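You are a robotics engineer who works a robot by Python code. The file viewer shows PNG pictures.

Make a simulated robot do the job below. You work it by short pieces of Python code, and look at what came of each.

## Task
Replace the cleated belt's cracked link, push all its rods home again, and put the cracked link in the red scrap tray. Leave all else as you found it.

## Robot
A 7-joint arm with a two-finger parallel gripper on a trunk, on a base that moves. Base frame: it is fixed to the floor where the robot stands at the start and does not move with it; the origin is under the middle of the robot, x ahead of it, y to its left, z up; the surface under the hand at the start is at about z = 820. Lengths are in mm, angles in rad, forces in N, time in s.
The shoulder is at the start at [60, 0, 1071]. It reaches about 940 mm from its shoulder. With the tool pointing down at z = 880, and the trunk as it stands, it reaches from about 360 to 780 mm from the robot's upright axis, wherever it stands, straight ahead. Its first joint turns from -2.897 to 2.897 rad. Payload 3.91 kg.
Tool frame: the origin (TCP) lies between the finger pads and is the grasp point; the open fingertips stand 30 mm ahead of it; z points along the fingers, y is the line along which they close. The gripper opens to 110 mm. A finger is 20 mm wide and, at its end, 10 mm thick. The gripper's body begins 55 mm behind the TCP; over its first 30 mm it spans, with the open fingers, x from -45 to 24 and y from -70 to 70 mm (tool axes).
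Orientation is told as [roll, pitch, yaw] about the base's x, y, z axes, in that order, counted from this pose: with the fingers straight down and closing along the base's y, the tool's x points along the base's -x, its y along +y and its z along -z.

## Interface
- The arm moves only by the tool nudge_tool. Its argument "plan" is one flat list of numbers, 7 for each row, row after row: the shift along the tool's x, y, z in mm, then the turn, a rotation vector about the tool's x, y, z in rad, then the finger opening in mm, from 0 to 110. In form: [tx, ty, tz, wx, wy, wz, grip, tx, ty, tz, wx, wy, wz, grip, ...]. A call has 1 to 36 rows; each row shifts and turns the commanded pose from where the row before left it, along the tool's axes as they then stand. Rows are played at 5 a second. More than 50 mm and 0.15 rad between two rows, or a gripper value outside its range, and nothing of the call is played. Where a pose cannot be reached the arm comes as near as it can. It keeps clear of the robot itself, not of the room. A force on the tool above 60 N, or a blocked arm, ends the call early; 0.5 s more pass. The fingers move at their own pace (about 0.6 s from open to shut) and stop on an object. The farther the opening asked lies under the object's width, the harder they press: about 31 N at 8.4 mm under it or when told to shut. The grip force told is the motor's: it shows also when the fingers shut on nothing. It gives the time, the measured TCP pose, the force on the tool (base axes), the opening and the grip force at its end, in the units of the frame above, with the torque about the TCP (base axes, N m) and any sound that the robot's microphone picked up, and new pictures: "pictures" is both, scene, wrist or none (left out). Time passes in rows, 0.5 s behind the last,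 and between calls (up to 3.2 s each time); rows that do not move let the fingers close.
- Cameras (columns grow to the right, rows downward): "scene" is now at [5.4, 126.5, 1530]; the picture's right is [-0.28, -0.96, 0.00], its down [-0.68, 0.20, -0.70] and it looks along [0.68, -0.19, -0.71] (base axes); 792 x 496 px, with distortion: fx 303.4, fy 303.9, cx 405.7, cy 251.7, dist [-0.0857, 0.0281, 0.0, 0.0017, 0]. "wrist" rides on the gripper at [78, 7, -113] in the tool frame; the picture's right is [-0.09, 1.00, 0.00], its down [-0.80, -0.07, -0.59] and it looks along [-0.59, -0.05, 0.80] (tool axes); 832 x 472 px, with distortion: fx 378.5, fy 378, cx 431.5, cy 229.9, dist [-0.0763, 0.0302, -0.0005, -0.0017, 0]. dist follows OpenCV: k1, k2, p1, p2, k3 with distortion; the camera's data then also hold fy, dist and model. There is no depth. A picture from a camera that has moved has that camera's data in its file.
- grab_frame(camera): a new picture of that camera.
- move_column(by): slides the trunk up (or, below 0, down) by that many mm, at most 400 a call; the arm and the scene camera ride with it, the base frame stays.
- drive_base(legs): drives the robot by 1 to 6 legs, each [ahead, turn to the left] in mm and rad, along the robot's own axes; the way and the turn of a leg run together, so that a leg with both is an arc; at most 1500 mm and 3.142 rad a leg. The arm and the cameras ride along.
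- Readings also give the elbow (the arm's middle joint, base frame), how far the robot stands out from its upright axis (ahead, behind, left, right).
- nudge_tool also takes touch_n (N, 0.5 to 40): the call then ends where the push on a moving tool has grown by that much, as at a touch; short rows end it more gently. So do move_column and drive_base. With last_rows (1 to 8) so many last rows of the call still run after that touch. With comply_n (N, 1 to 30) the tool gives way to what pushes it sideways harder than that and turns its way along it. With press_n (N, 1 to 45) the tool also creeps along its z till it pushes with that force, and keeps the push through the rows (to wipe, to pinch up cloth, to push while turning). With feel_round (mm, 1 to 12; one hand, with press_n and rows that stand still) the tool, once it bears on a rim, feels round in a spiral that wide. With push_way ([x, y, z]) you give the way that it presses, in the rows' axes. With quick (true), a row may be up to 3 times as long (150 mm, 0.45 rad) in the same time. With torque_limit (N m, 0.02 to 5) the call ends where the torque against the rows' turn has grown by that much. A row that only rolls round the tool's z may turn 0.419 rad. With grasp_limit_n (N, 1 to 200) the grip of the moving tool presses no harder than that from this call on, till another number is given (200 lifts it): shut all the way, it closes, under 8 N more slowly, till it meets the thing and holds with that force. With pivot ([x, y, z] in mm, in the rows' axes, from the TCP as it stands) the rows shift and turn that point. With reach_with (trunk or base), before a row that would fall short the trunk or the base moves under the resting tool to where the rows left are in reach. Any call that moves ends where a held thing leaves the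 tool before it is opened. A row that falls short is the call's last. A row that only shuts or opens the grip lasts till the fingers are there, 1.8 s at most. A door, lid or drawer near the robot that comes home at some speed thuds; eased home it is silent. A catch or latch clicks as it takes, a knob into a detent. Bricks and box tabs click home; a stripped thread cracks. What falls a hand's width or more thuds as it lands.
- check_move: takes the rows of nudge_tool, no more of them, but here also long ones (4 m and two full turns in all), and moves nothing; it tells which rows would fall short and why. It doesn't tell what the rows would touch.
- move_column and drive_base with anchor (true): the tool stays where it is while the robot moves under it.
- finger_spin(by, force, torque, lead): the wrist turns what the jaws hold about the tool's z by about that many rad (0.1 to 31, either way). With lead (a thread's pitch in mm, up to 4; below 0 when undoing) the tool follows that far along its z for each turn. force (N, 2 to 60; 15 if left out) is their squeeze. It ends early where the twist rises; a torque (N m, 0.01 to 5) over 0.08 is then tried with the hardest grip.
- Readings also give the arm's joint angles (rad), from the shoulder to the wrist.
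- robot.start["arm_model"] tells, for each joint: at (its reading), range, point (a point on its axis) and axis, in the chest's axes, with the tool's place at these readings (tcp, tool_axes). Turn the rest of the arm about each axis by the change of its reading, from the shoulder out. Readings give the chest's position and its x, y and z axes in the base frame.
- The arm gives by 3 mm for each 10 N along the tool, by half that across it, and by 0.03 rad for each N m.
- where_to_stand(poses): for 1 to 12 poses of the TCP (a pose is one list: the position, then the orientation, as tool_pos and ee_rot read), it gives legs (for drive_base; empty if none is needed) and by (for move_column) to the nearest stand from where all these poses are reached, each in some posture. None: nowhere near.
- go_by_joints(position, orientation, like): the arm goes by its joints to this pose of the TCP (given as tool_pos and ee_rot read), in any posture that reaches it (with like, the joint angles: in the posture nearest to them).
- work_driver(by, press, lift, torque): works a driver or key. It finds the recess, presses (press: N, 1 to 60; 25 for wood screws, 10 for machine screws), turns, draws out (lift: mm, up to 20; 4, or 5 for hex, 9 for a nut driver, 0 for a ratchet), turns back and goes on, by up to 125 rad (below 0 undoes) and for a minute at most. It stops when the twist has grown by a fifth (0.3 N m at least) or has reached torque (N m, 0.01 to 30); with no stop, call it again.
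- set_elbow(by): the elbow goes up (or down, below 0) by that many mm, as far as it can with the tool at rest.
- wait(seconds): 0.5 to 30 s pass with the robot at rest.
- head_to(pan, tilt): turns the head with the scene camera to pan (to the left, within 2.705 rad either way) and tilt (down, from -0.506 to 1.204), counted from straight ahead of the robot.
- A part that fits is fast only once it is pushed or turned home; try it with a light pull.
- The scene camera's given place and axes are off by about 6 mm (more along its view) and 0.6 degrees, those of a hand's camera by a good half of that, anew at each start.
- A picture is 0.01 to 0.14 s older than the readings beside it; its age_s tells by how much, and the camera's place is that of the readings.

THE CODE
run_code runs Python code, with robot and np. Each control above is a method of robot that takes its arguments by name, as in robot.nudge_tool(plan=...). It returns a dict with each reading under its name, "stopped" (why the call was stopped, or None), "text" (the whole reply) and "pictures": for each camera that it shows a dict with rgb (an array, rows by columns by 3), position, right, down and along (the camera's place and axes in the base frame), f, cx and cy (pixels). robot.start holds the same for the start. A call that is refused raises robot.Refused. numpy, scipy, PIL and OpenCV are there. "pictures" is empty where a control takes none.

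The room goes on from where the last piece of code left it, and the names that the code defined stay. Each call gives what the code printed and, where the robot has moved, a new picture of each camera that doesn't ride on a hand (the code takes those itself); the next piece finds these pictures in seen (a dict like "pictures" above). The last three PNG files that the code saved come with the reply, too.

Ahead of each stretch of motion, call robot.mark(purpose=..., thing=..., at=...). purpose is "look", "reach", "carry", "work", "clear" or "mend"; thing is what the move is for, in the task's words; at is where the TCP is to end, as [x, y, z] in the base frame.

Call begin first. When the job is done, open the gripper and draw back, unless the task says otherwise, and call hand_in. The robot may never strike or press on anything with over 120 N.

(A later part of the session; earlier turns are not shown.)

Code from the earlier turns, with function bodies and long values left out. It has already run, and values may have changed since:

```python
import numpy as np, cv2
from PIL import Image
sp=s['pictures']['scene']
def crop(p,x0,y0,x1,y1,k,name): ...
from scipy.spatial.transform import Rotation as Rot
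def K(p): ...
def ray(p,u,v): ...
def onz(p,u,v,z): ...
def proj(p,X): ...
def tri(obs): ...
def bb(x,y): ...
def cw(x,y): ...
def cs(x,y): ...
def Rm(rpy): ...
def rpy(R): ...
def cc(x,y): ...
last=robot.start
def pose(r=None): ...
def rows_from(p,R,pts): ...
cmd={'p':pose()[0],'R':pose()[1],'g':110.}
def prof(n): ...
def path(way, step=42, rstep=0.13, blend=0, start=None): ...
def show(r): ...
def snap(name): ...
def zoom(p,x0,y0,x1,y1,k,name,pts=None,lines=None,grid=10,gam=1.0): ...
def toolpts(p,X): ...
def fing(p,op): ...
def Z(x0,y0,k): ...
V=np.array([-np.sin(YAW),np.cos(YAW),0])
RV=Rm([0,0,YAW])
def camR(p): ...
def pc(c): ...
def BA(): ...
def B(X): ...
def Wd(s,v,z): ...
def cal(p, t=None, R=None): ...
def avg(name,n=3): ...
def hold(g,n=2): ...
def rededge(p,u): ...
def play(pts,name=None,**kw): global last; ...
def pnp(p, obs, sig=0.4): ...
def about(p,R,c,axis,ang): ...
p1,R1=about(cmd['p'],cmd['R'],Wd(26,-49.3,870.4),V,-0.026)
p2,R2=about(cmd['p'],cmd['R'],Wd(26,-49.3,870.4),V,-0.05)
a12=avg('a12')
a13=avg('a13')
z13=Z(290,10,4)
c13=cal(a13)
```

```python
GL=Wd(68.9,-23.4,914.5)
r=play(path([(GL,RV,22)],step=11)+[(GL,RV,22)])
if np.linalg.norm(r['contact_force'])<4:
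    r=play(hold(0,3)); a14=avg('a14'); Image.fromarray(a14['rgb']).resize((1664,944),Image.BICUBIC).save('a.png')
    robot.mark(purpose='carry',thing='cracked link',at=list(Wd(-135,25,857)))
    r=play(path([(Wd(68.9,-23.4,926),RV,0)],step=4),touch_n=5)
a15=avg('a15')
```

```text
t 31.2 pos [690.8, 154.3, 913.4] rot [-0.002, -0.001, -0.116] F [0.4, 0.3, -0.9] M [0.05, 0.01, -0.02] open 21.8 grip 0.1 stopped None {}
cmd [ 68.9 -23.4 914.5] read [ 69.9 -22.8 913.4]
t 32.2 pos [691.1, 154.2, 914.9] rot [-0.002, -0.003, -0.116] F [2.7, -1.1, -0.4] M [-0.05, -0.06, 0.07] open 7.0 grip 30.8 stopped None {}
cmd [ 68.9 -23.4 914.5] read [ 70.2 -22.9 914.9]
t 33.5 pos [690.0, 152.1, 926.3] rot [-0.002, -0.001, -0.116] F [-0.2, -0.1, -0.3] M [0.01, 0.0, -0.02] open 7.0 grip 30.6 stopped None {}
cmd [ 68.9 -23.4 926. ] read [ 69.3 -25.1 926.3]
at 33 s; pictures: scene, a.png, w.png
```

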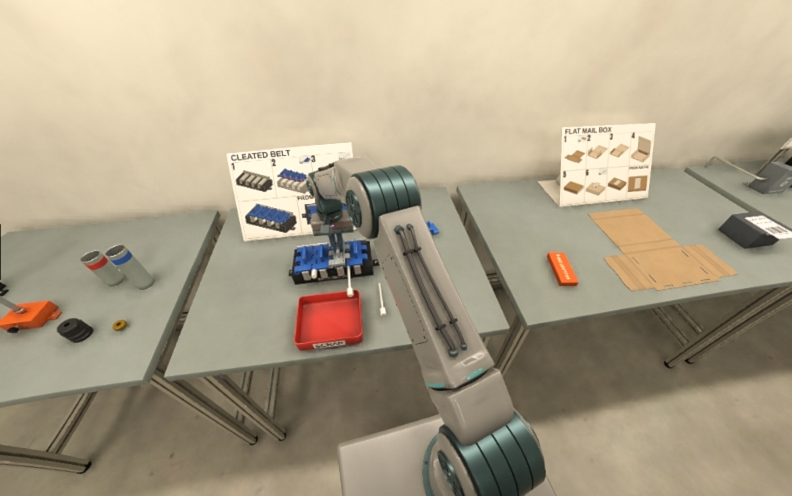

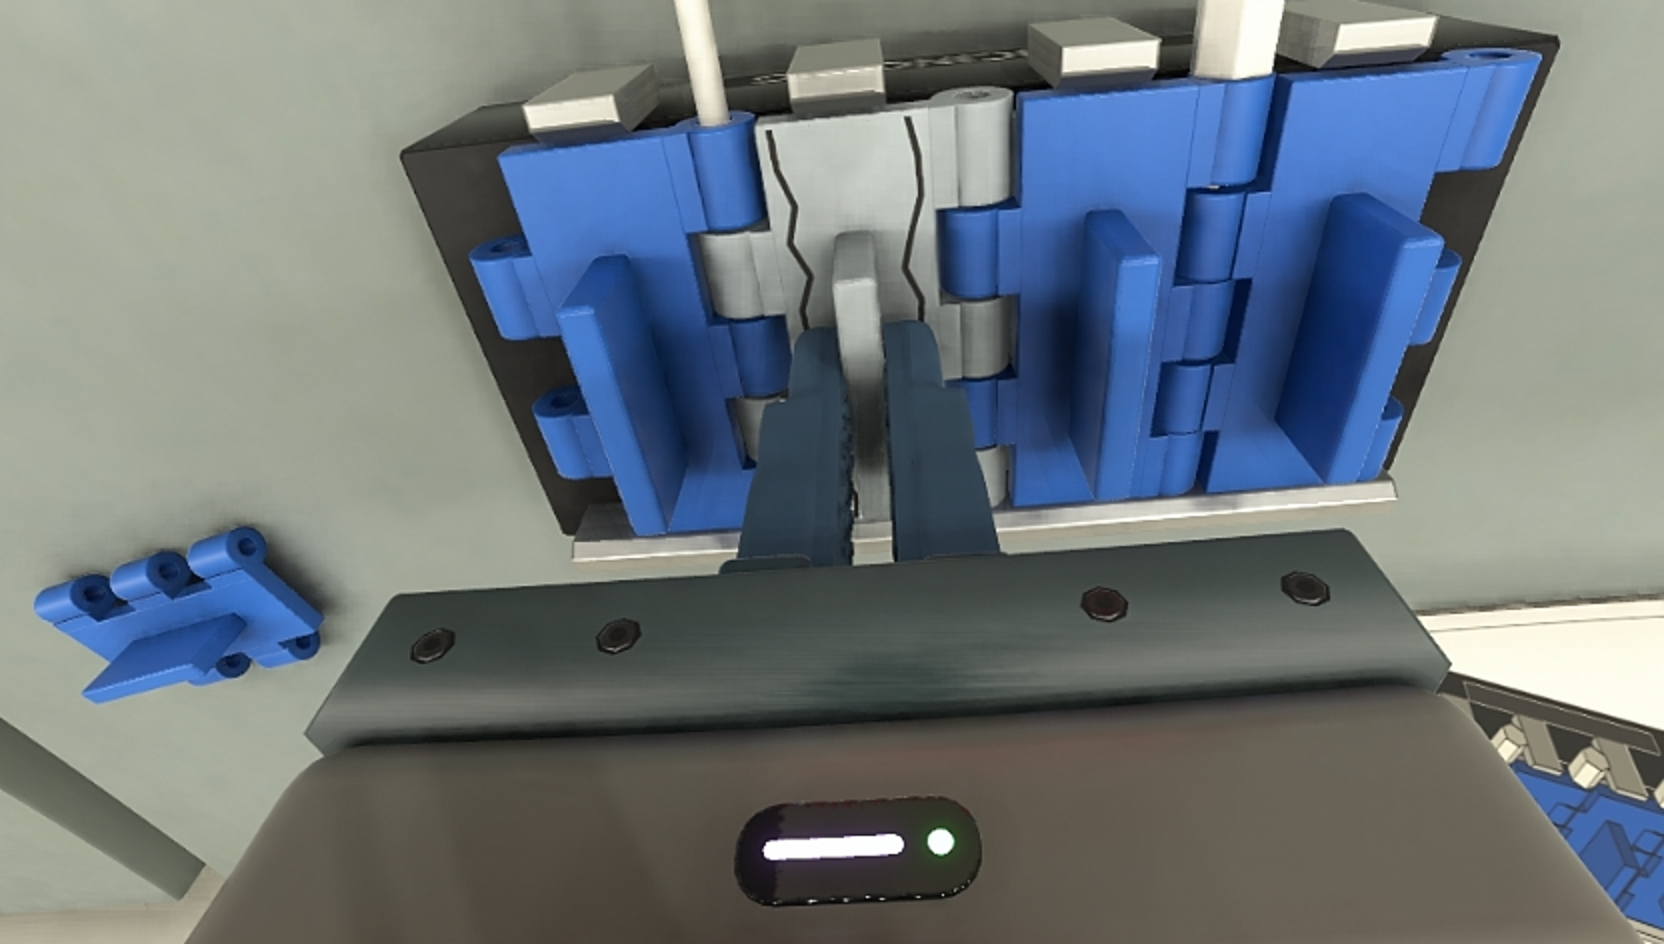

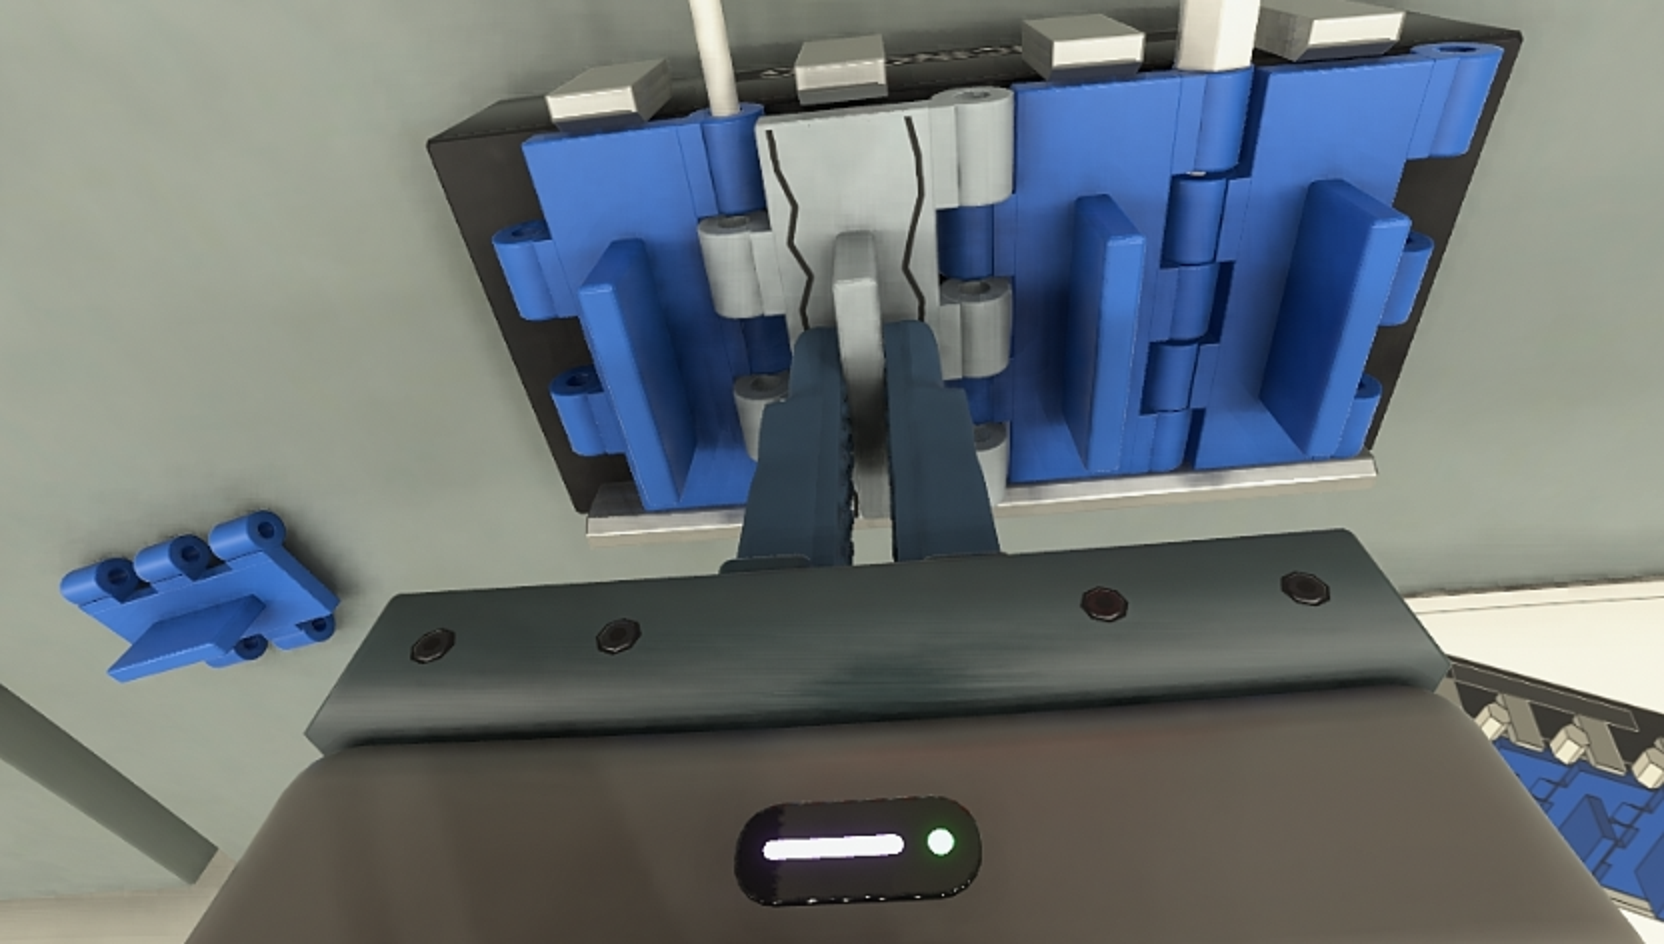

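```python
robot.mark(purpose='carry',thing='cracked link',at=list(Wd(-131,20,875)))
r=play(path([(Wd(68.9,-23.4,972),RV,0),(Wd(-131,20,965),RV,0),(Wd(-131,20,886),RV,0)],step=34,blend=24))
a16=avg('a16'); Image.fromarray(a16['rgb']).save('a.png')
r=play(path([(Wd(-131,20,870),RV,0)],step=3),touch_n=2.5)
a17=avg('a17')
```

```text
t 36.3 pos [496.0, 218.2, 884.6] rot [-0.002, -0.001, -0.116] F [0.1, -0.8, 0.0] M [-0.02, 0.0, 0.0] open 7.0 grip 31.2 stopped None {}
cmd [-131.   20.  886.] read [-131.    18.3  884.6]
t: 38.2
tool_pos: [497.0, 219.8, 874.5]
ee_rot: [0.0, -0.001, -0.116]
contact_force: [-0.1, -0.2, 0.9]
moment: [0.03, 0.0, -0.04]
opening: 7.0
finger_force: 30.8
joint angles: [-0.363, 0.661, 0.131, 1.892, -0.143, 0.597, 0.702]
elbow: [299.0, 97.8, 1346.1]
joints allow a turn about the tool's z of: [3.316, -4.538]
trunk travel left (down, up): [-516.0, 94.0]
robot x, y, heading: [-3.2, 2.1, -0.002]
stands out: [557.0, 250.0, 278.0, 258.0]
chest position: [0.1, -0.1, 1070.2]
chest axes: [[1.0, 0.0, 0.0], [0.0, 1.0, -0.0001], [0.0, 0.0001, 1.0]]
head pan, tilt: [-0.281, 0.791]
stopped in row 7: the force on the tool changed by as much as was asked; the commanded pose now lies on the row's line, as far along as the tool got
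t 38.2 pos [497.0, 219.8, 874.5] rot [0.0, -0.001, -0.116] F [-0.1, -0.2, 0.9] M [0.03, 0.0, -0.04] open 7.0 grip 30.8 stopped stopped in row 7: the force on the tool changed by as much as was asked; the commanded pose now lies on the row's line, as far along as the tool got {}
cmd [-131.    20.   874.5] read [-130.2   20.   874.5]
at 38 s; pictures: scene, a.png, w.png
```

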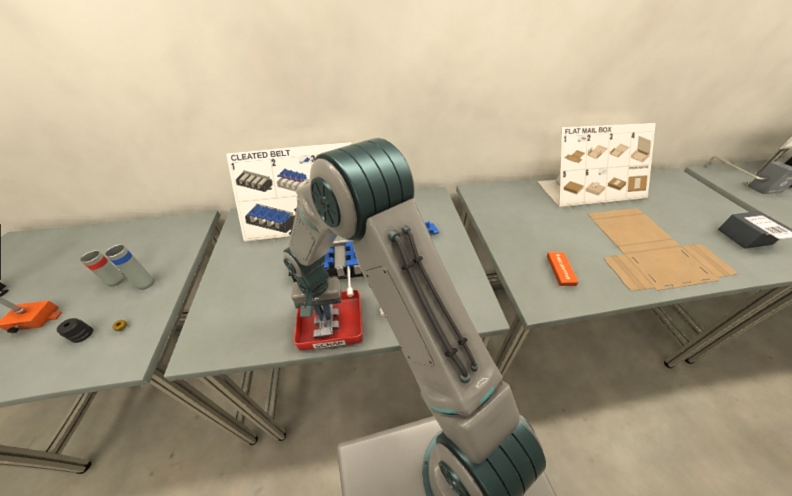

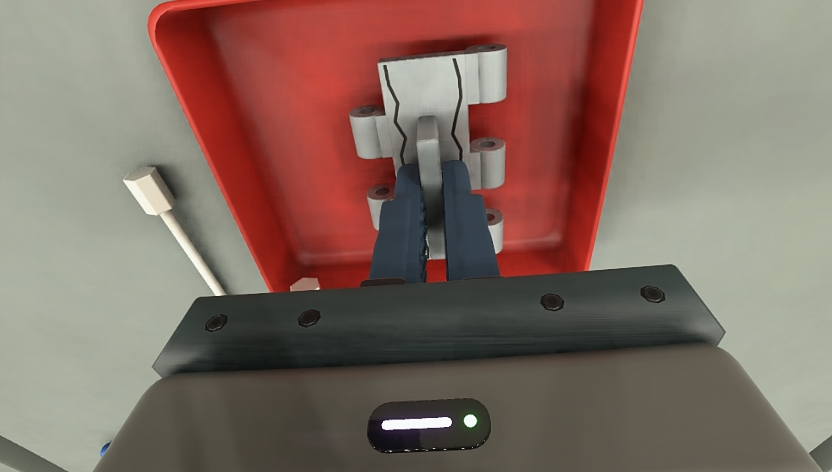

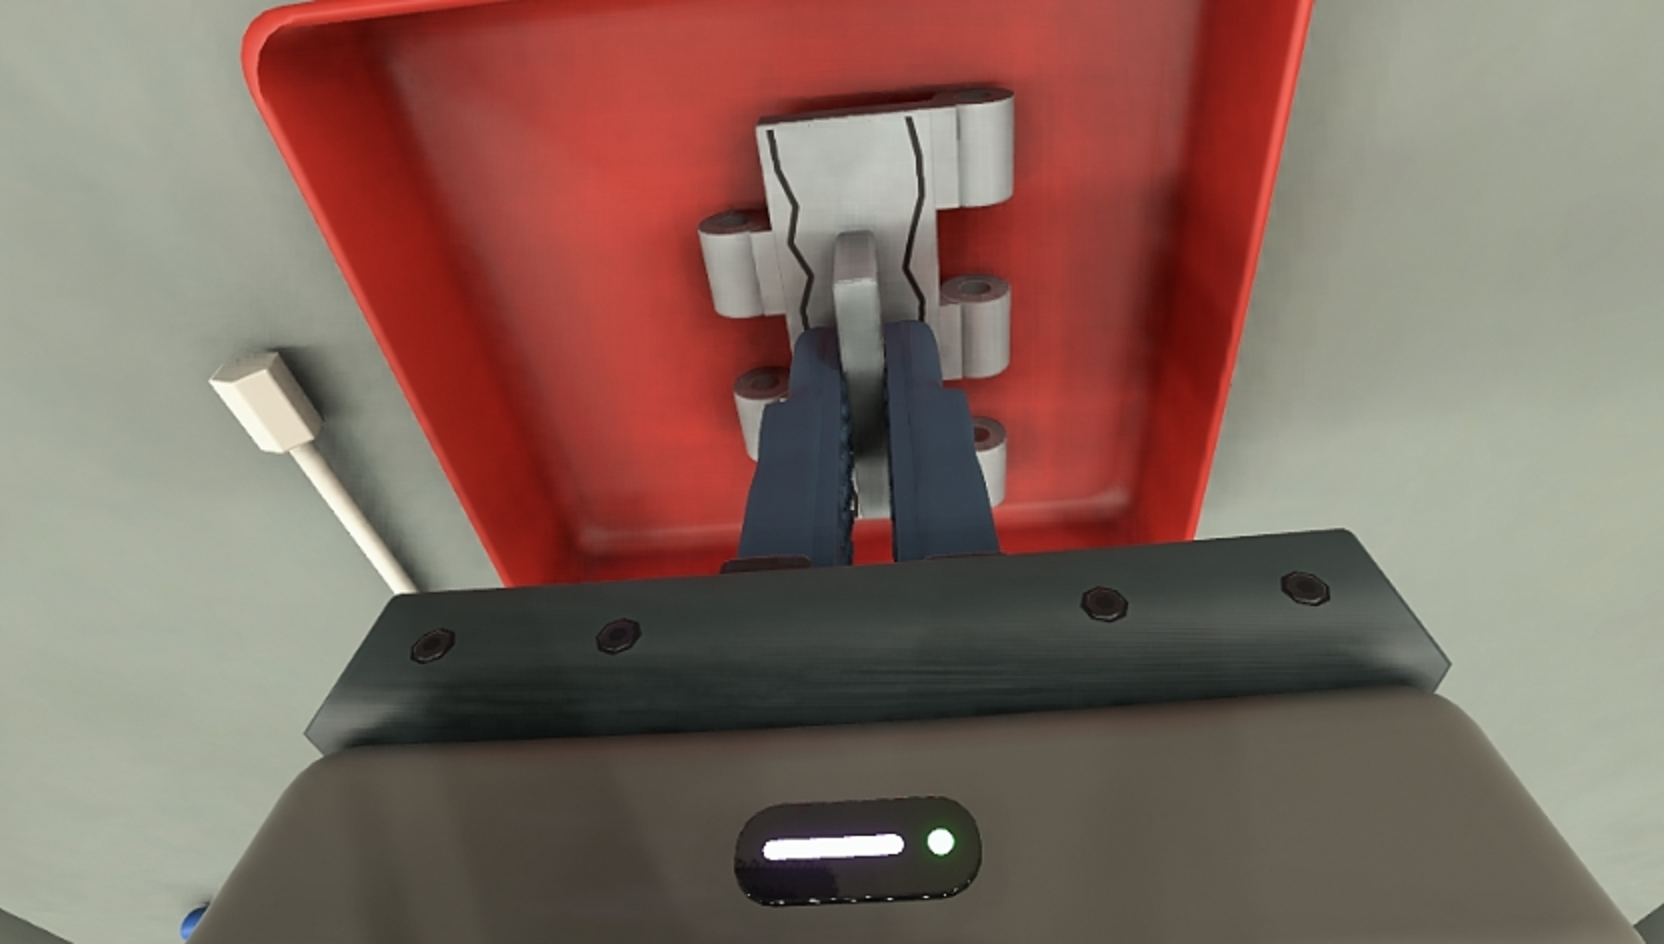

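```python
zs=Z(40,230,9)
Pw=np.array([onz(c13,*zs(*q),828.2) for q in ((963,171),(630,277),(320,376),(1178,591),(878,678))]); print(Pw)
Pm=np.array([[50,25.4],[9.6,25.4],[-30.8,25.4],[29.8,-25.4],[-10.6,-25.4]])
def fit2(Pm,Pw):
    a=Pm-Pm.mean(0); b=Pw[:,:2]-Pw[:,:2].mean(0); th=np.arctan2((a[:,0]*b[:,1]-a[:,1]*b[:,0]).sum(),(a*b).sum())
    Q=np.array([[np.cos(th),-np.sin(th)],[np.sin(th),np.cos(th)]]); c=Pw[:,:2].mean(0)-Q@Pm.mean(0)
    return c,th,(Pm@Q.T+c-Pw[:,:2]).round(1)
cS,thS,e=fit2(Pm,Pw); print(cS,thS,e)
RS=Rm([0,0,thS]); SP=np.r_[cS,872.5]
pts=path([(Wd(-131,20,945),RV,26),(np.r_[600,40,965.],Rm([0,0,0.55]),26),(np.r_[cS,950],Rm([0,0,thS-0.15]),26),(np.r_[cS,912],RS,26)],step=42,rstep=0.14,blend=35,start=(cmd['p'],RV,26))
print(len(pts)); print(robot.check_move(plan=rows_from(cmd['p'],cmd['R'],pts+[(SP,RS,26)]))['text'])
```

```text
[[ 749.83   -96.682  828.2  ]
 [ 754.566 -136.803  828.2  ]
 [ 759.324 -176.006  828.2  ]
 [ 802.697 -110.927  828.2  ]
 [ 807.936 -150.663  828.2  ]]
[ 781.04  -143.155] 1.6881305595811669 [[ 0.1  0.2]
 [ 0.1  0.2]
 [ 0.1 -0.7]
 [ 0.1  0.3]
 [-0.4 -0. ]]
17
would fall short: row 15 (row 15: the arm is stretched; short by 5.0 mm and 0.017 rad; another posture of the arm reaches the last pose; with reach_with the robot looks for a place from which the rows are in reach)
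at 38 s; pictures: scene
```

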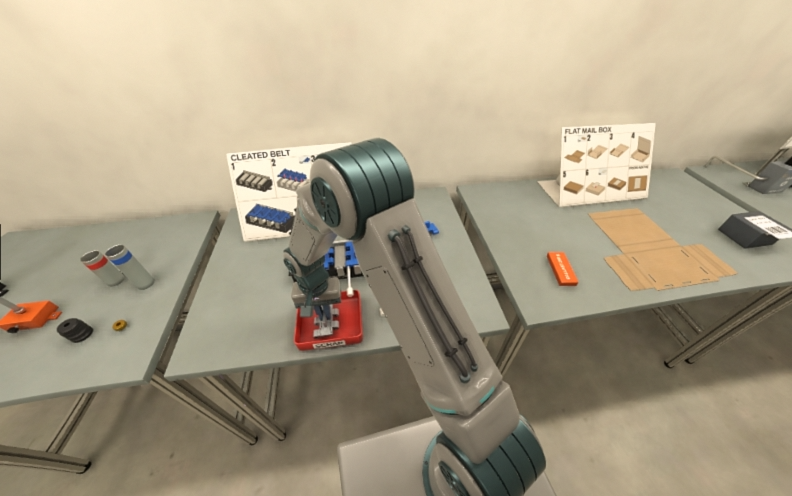

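```python
for z in (150,250,300,350): print(z,onz(sp,338,445,z).round(0),onz(sp,450,412,z).round(0))
for q in ((283,434),(255,438),(455,402),(465,402)): print(q,onz(sp,*q,0).round(0))
for q in ((166,378),(503,329)): print(q,onz(sp,*q,820).round(0))
s=robot.grab_frame(camera='scene')['pictures']['scene']
zoom(sp,150,310,570,496,4,'a.png',grid=20,gam=.7); zoom(s,400,280,620,496,5,'b.png',grid=20,gam=.7)
```

```text
150 [345. 313. 150.] [ 341. -166.  150.]
250 [320. 299. 250.] [ 316. -145.  250.]
300 [308. 293. 300.] [ 304. -134.  300.]
350 [295. 286. 350.] [ 292. -124.  350.]
(283, 434) [490. 572.   0.]
(255, 438) [505. 698.   0.]
(455, 402) [ 413. -238.    0.]
(465, 402) [ 399. -284.    0.]
(166, 378) [427. 613. 820.]
(503, 329) [ 331. -236.  820.]
at 38 s; pictures: a.png, b.png
```

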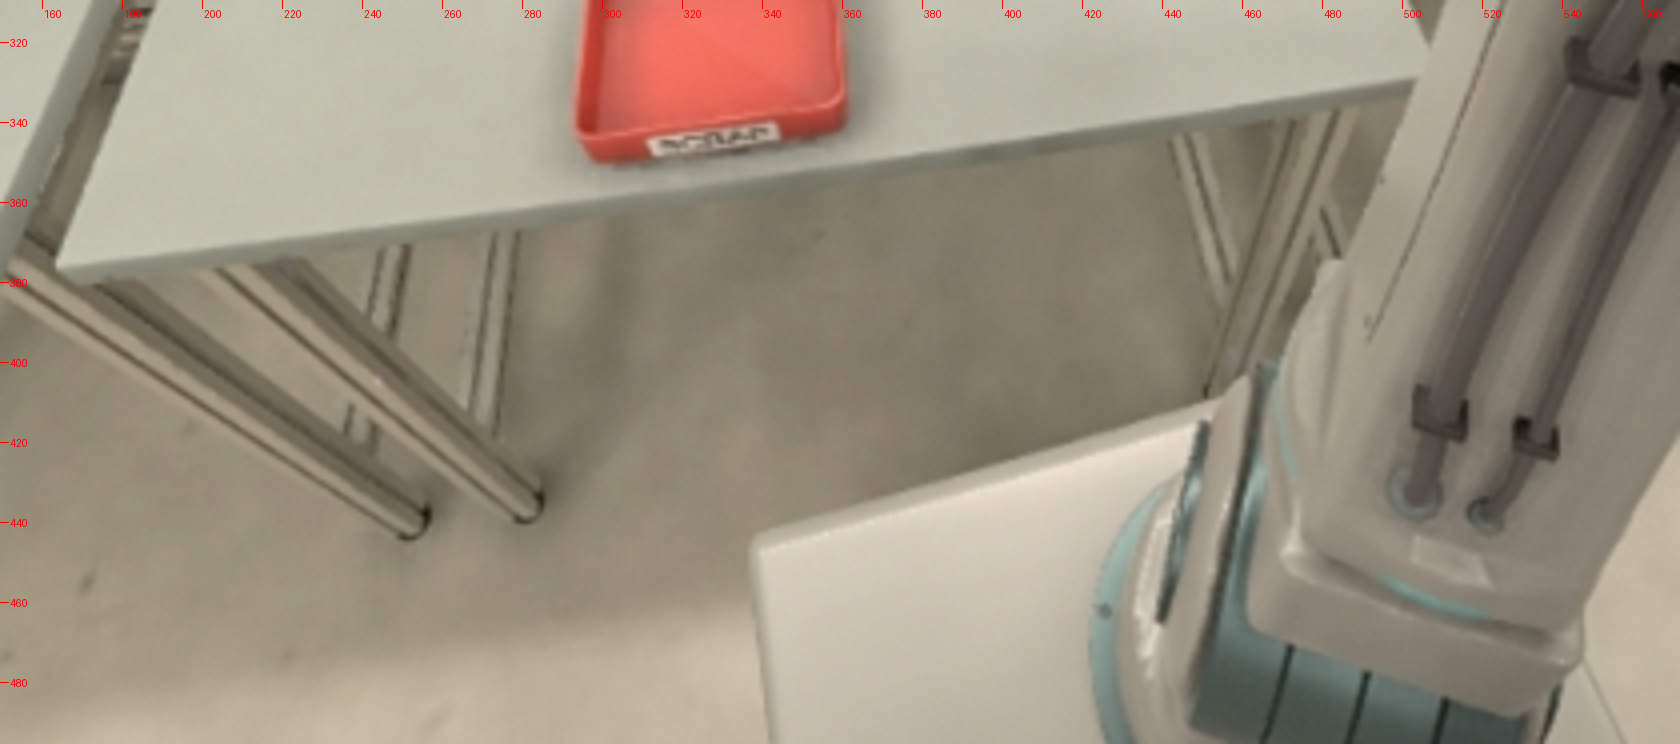

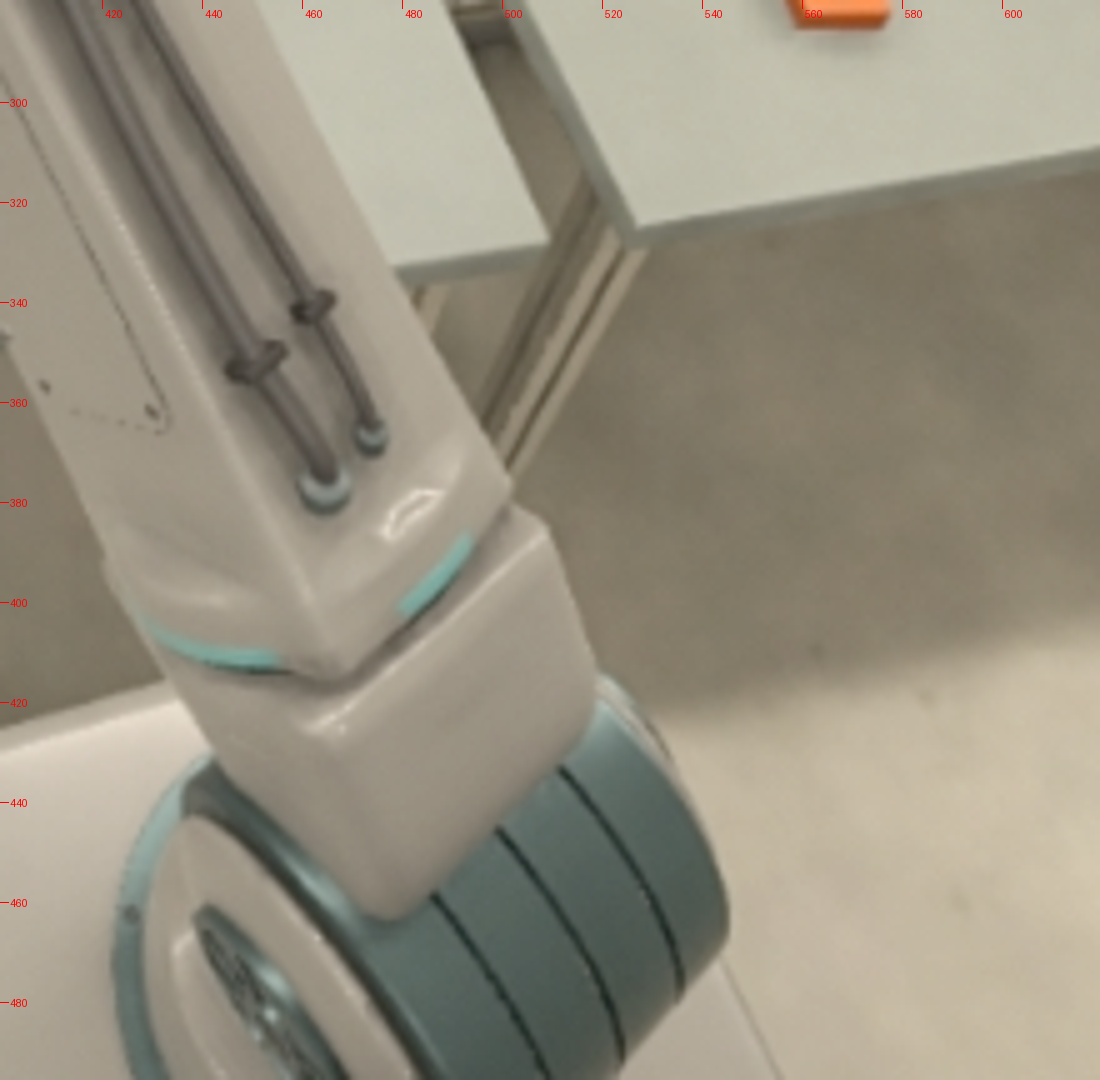

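```python
robot.mark(purpose='clear',thing='cracked link',at=list(Wd(-131,20,930)))
r=play(hold(28,2)+path([(Wd(-131,20,935),RV,28),(Wd(-45,-45,975),Rm([0,0,0.25]),28)],step=36,blend=25,start=(cmd['p'],RV,28)))
a18=avg('a18'); Image.fromarray(a18['rgb']).resize((1664,944),Image.BICUBIC).save('a.png')
robot.mark(purpose='reach',thing='spare link',at=list(SP))
before=last
r=robot.drive_base(legs=[[45,0]]); last=r; print(r['text'])
dx=np.array(r['chest position'])-np.array(before['chest position']); ax=np.array(r['chest axes']); print(dx,ax)
```

```text
t 40.6 pos [575.9, 143.9, 973.4] rot [0.005, -0.002, 0.251] F [0.5, 0.0, 0.5] M [-0.02, 0.0, 0.01] open 28.0 grip 0.1 stopped None {}
cmd [-45. -45. 975.] read [-43.1 -46.3 973.4]
t: 41.9
tool_pos: [619.4, 143.3, 973.6]
ee_rot: [0.003, -0.002, 0.249]
contact_force: [-0.9, -0.6, 0.3]
moment: [-0.02, -0.01, 0.0]
opening: 28.0
finger_force: 0.1
joint angles: [-0.101, 0.585, 0.234, 1.677, -0.162, 0.897, 0.15]
elbow: [341.7, 34.0, 1366.9]
trunk travel left (down, up): [-516.0, 94.0]
robot x, y, heading: [44.0, -2.1, 0.0]
stands out: [631.0, 250.0, 258.0, 258.0]
chest position: [44.9, 0.3, 1070.7]
chest axes: [[1.0, 0.0004, 0.0002], [-0.0004, 1.0, -0.0001], [-0.0002, 0.0001, 1.0]]
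head pan, tilt: [-0.281, 0.791]
[44.7  0.5  0.4] [[ 1.  0.  0.]
 [-0.  1. -0.]
 [-0.  0.  1.]]
at 42 s; pictures: scene, w.png, a.png
```

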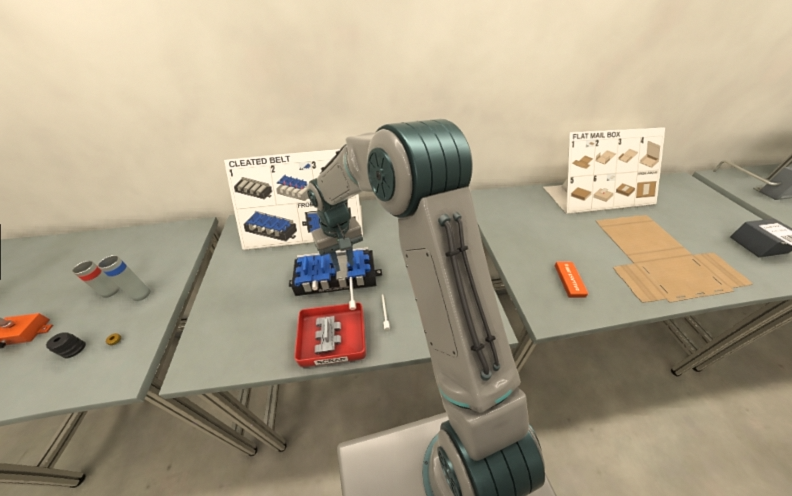

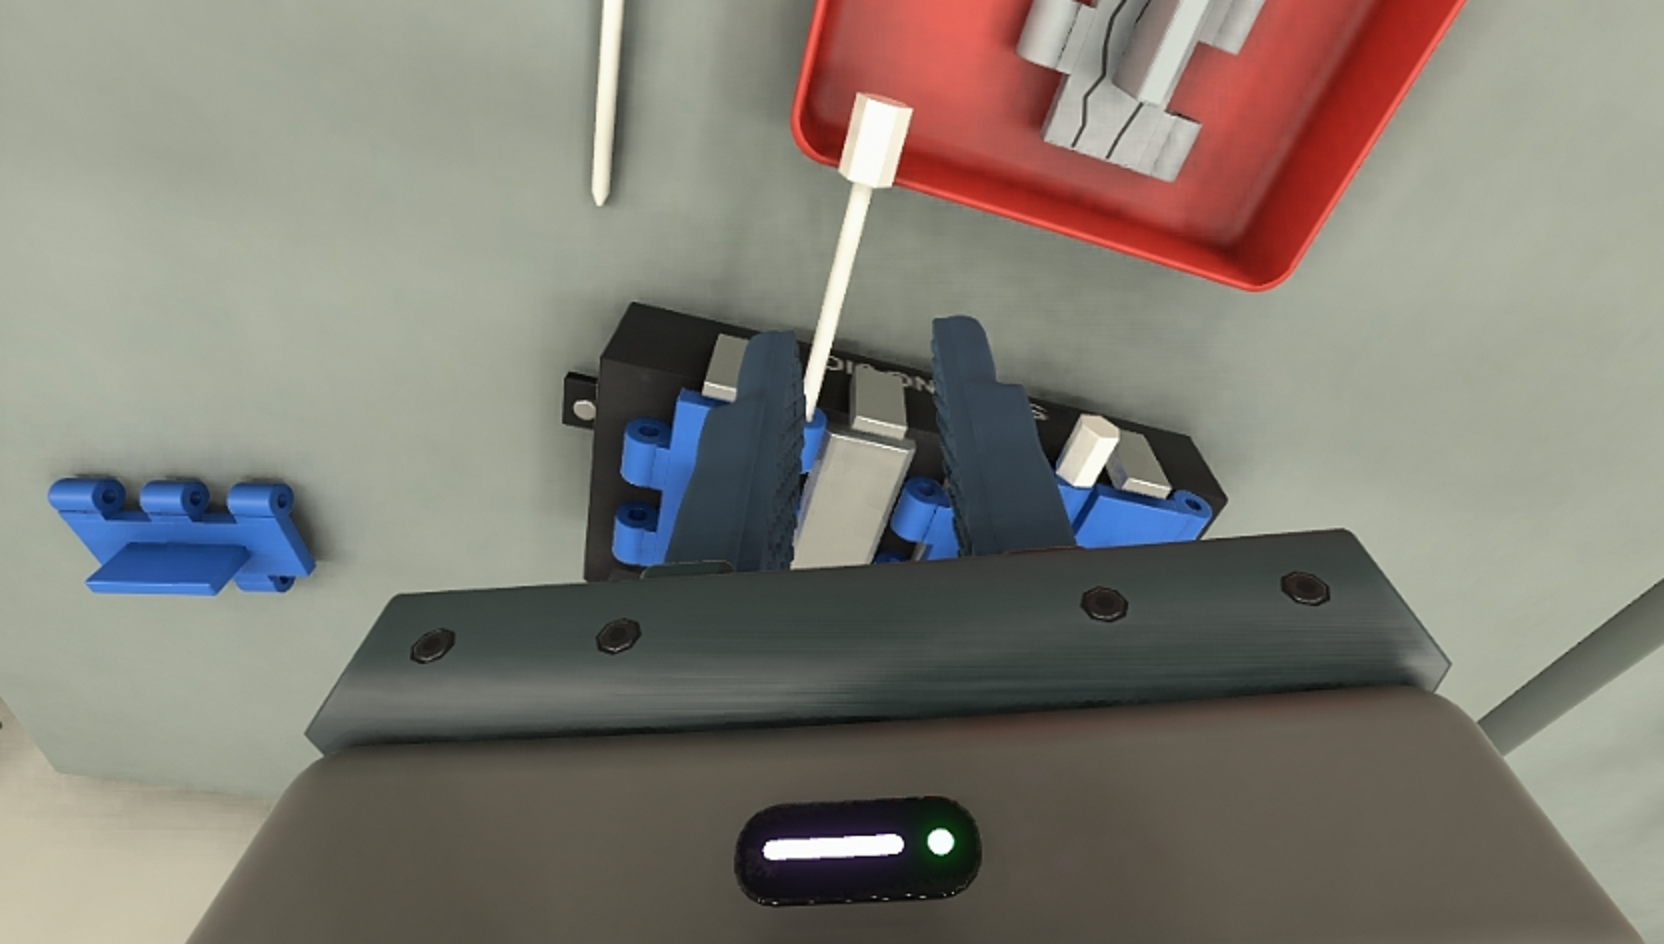

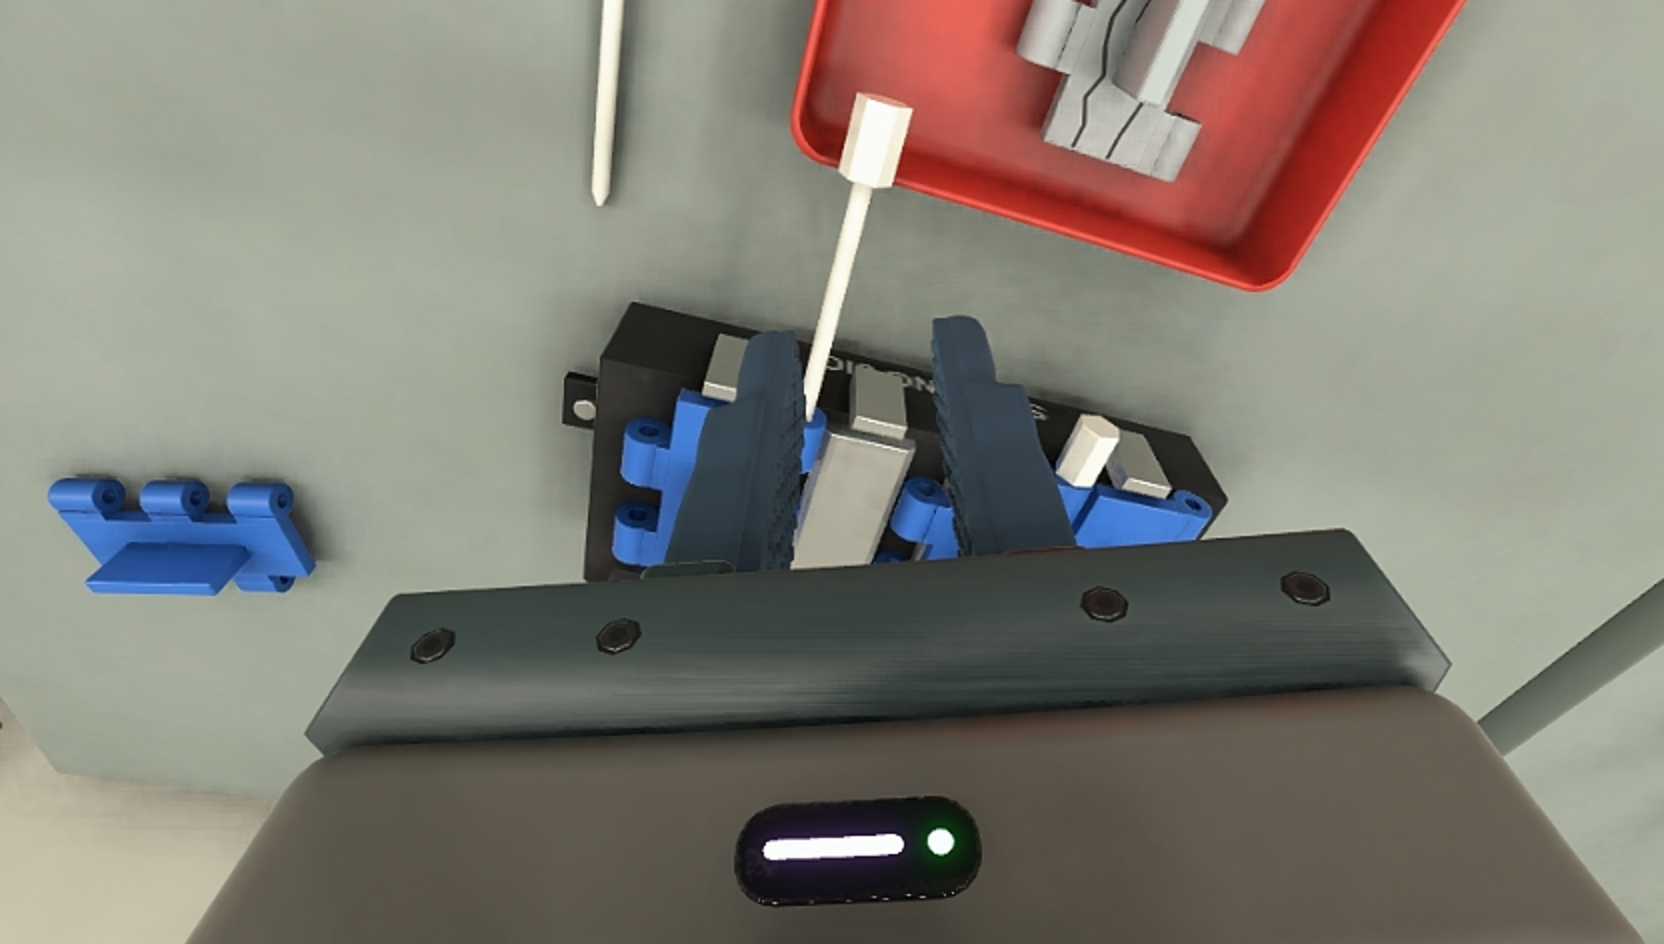

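```python
cmd['p']=cmd['p']+np.array([44.7,0.3,0])
a19=avg('a19'); Image.fromarray(a19['rgb']).resize((1664,944),Image.BICUBIC).save('a.png')
pts=path([(np.r_[cS+[-8,14],955],Rm([0,0,thS-0.2]),28),(np.r_[cS,903],RS,28)],step=42,rstep=0.14,blend=35)
ck=robot.check_move(plan=rows_from(cmd['p'],cmd['R'],pts+[(SP,RS,26)]))['text']; print(ck)
if 'every' in ck:
    r=play(pts); a20=avg('a20'); zoom(a20,330,10,540,290,5,'b.png'); print(r['text'])
```

```text
every row is in reach
t 44.9 pos [783.0, -145.5, 903.0] rot [0.003, -0.001, 1.688] F [0.0, -0.2, -0.4] M [0.02, -0.01, 0.01] open 28.0 grip 0.0 stopped None {}
cmd [ 193.7 -308.   903. ] read [ 195.9 -310.1  903. ]
t: 44.9
tool_pos: [783.0, -145.5, 903.0]
ee_rot: [0.003, -0.001, 1.688]
contact_force: [0.0, -0.2, -0.4]
moment: [0.02, -0.01, 0.01]
opening: 28.0
finger_force: 0.0
joint angles: [0.393, 1.143, 0.466, 0.864, -0.452, 1.216, -1.709]
elbow: [440.6, -123.0, 1201.8]
joints allow a turn about the tool's z of: [5.061, -1.396]
trunk travel left (down, up): [-516.0, 94.0]
robot x, y, heading: [44.1, -2.1, 0.0]
stands out: [797.0, 250.0, 258.0, 258.0]
chest position: [46.4, 0.4, 1069.8]
chest axes: [[1.0, 0.0002, -0.0004], [-0.0002, 1.0, 0.0001], [0.0004, -0.0001, 1.0]]
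head pan, tilt: [-0.281, 0.791]
at 45 s; pictures: scene, a.png, w.png, b.png
```

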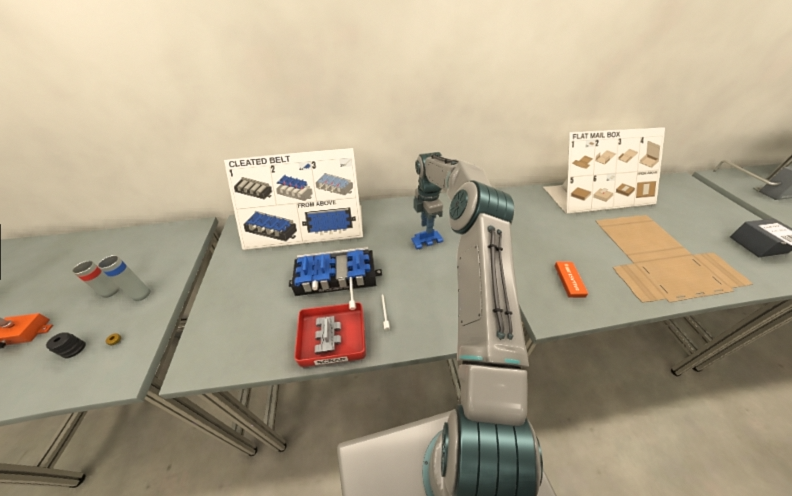

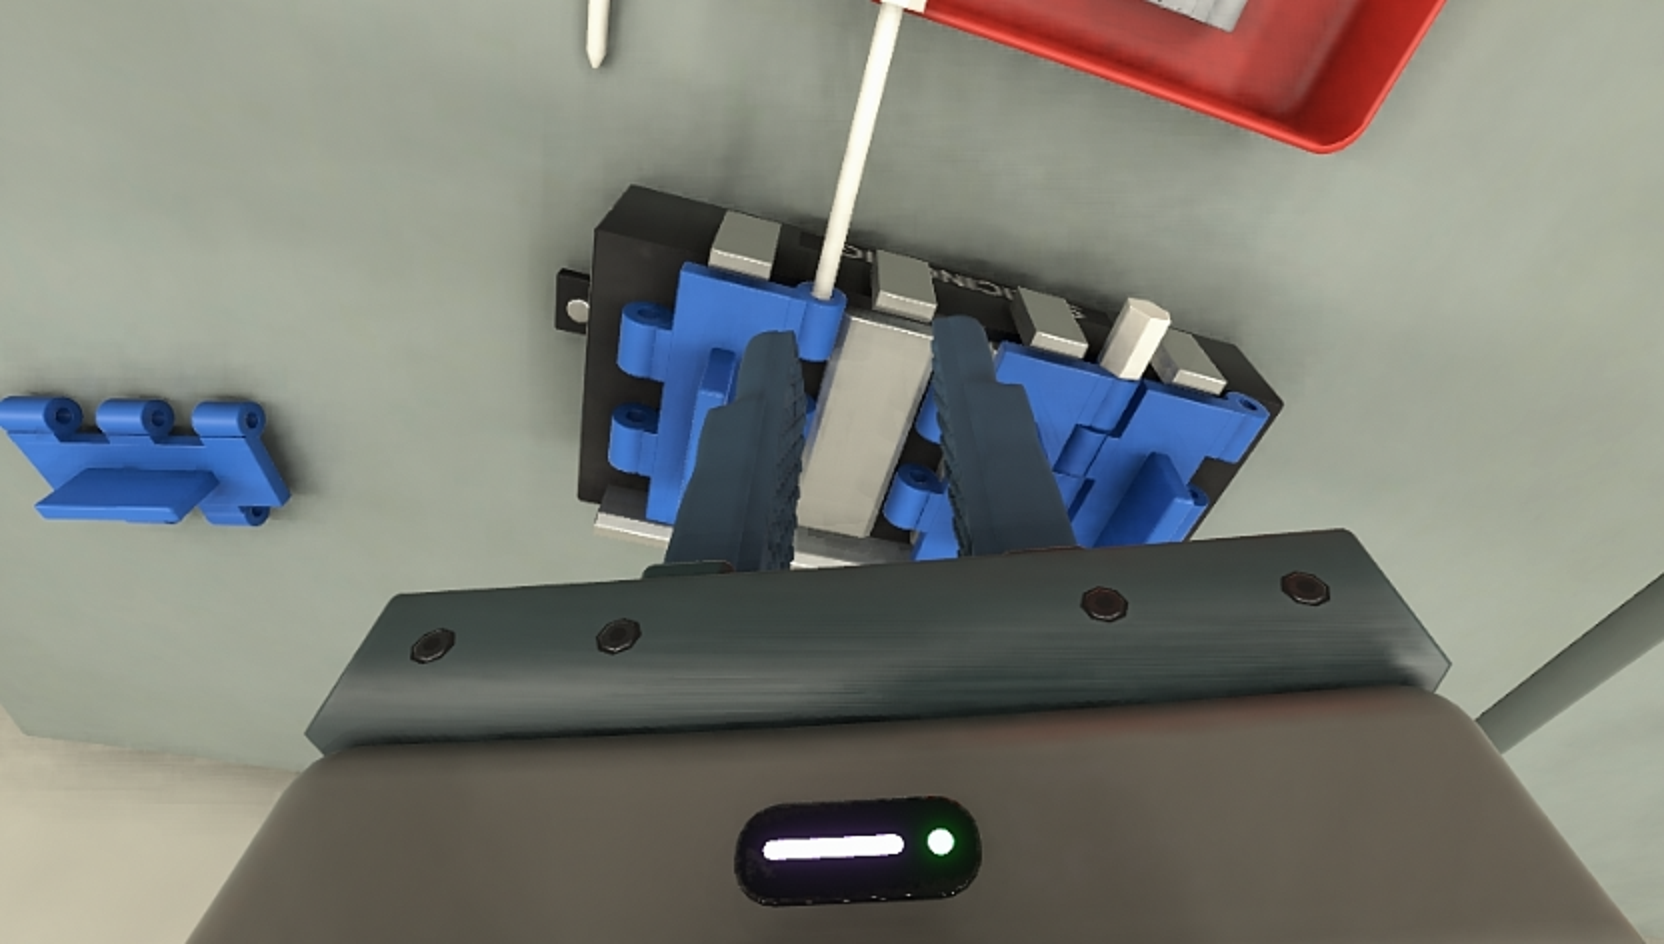

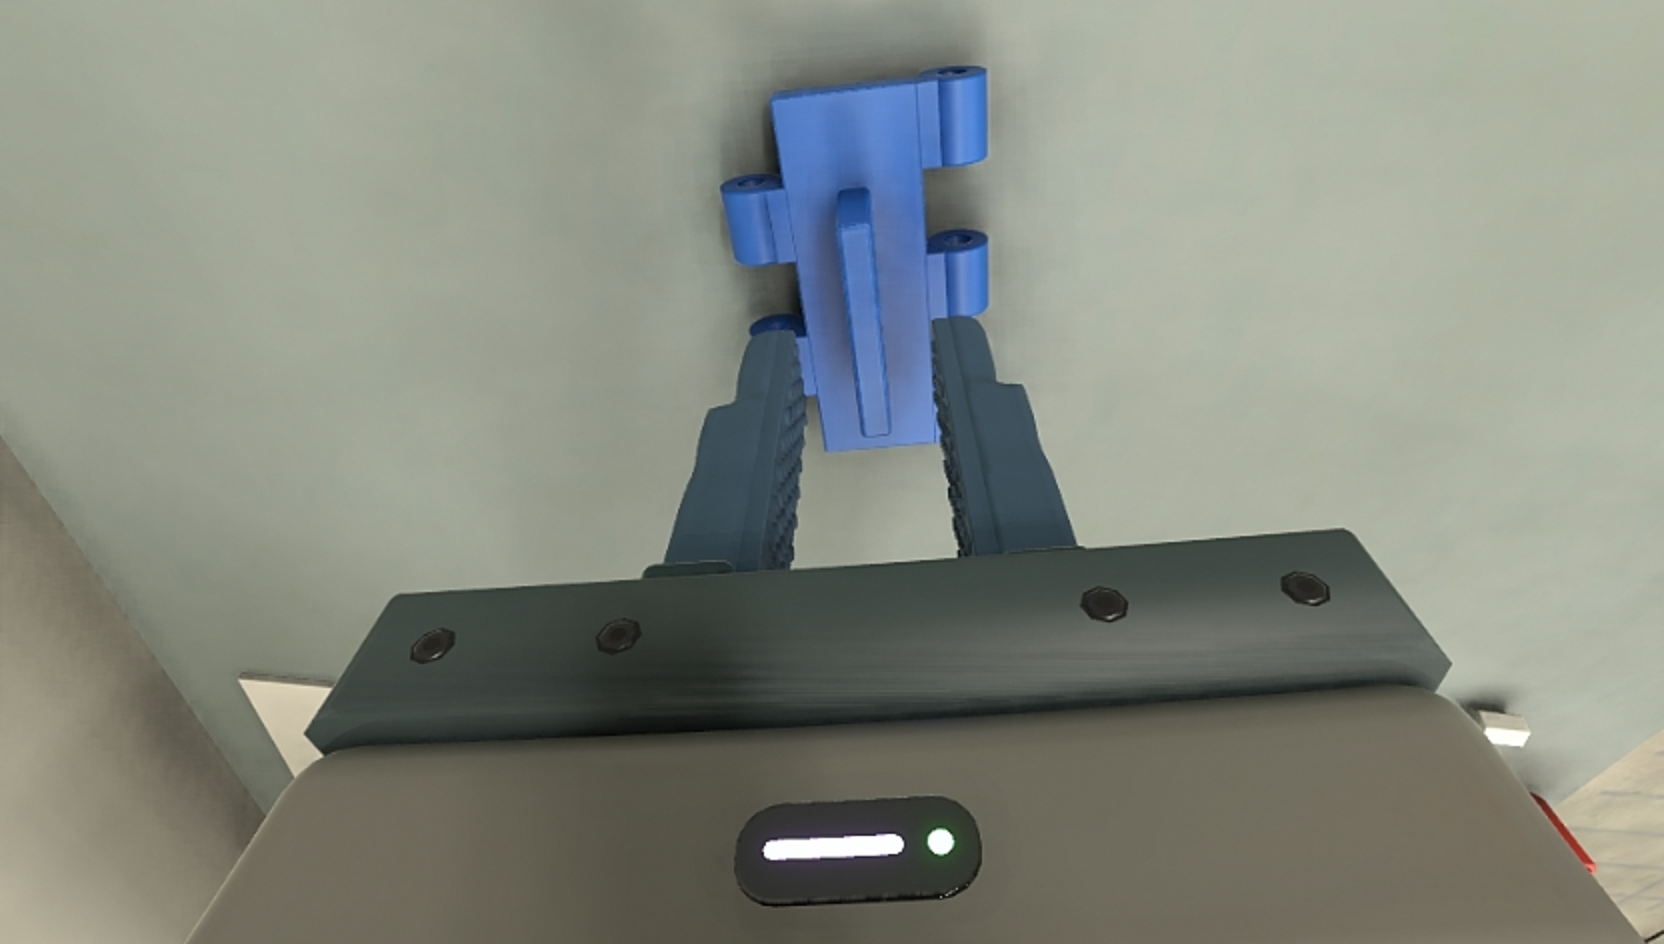

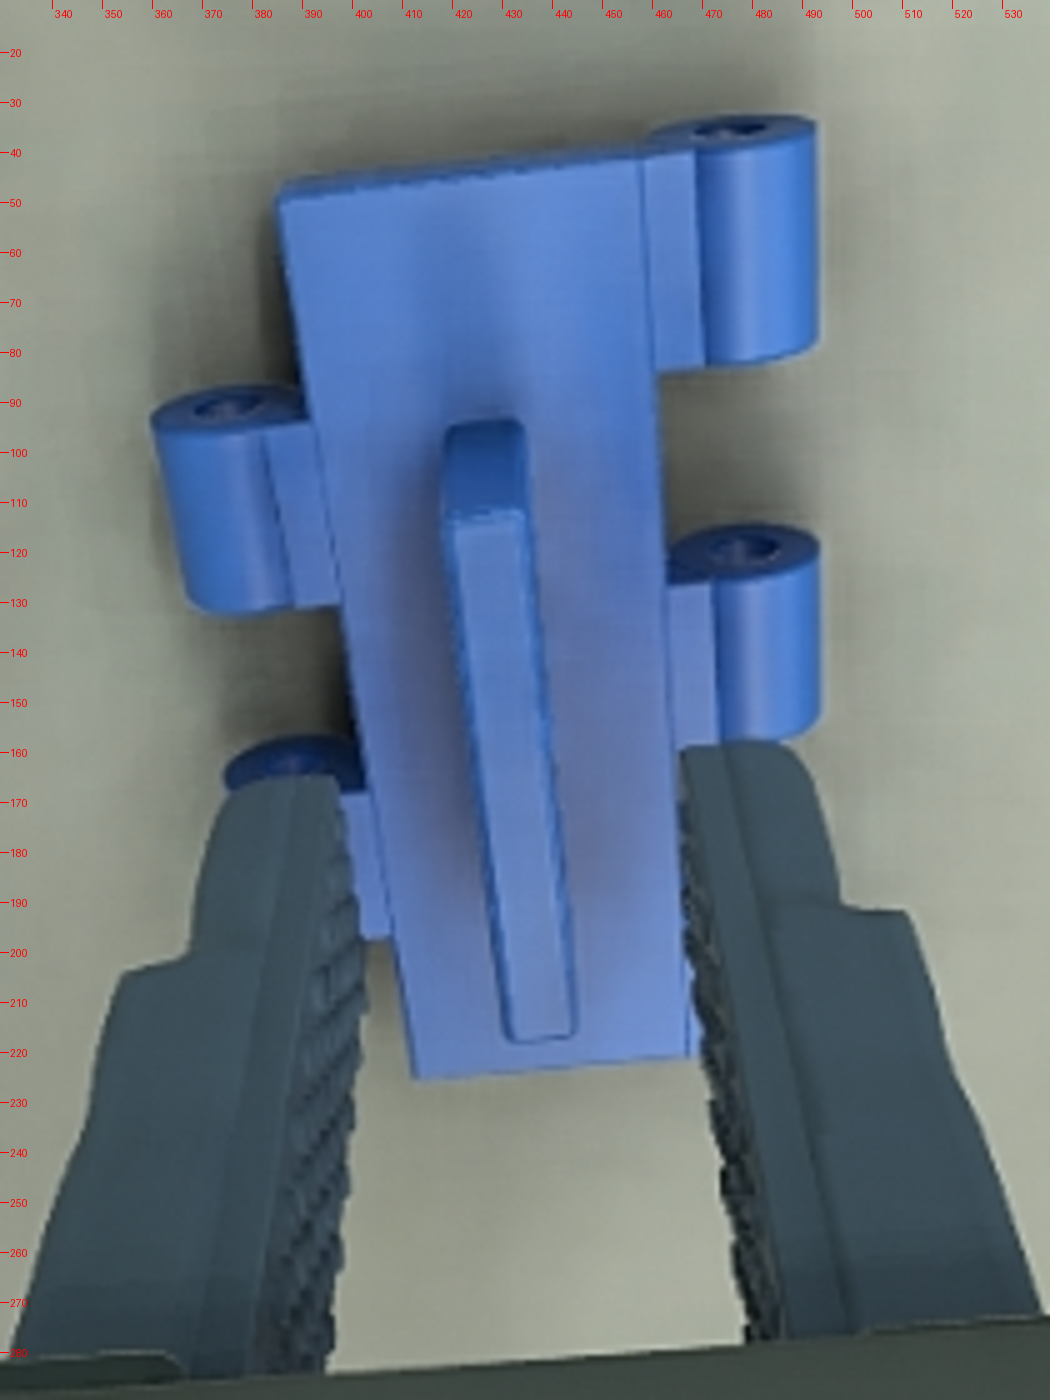

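```python
SPg=np.r_[cS,871.8]
r=play(path([(SPg,RS,22)],step=11)+[(SPg,RS,22)])
if np.linalg.norm(r['contact_force'])<4:
    r=play(hold(0,3))
a21=avg('a21'); zoom(a21,330,30,530,280,5,'a.png'); zoom(a17,330,30,530,280,5,'b.png')
```

```text
t 46.4 pos [783.5, -145.3, 869.8] rot [-0.004, 0.003, 1.687] F [-0.2, 0.0, -1.3] M [-0.01, 0.01, -0.01] open 22.1 grip 0.2 stopped None {}
cmd [ 193.7 -308.   871.8] read [ 196.3 -309.8  869.8]
t 47.4 pos [783.6, -145.4, 869.8] rot [-0.004, 0.003, 1.687] F [0.2, 1.2, 0.3] M [0.01, 0.02, 0.03] open 7.3 grip 31.6 stopped None {}
cmd [ 193.7 -308.   871.8] read [ 196.5 -309.9  869.8]
at 47 s; pictures: scene, w.png, a.png, b.png
```

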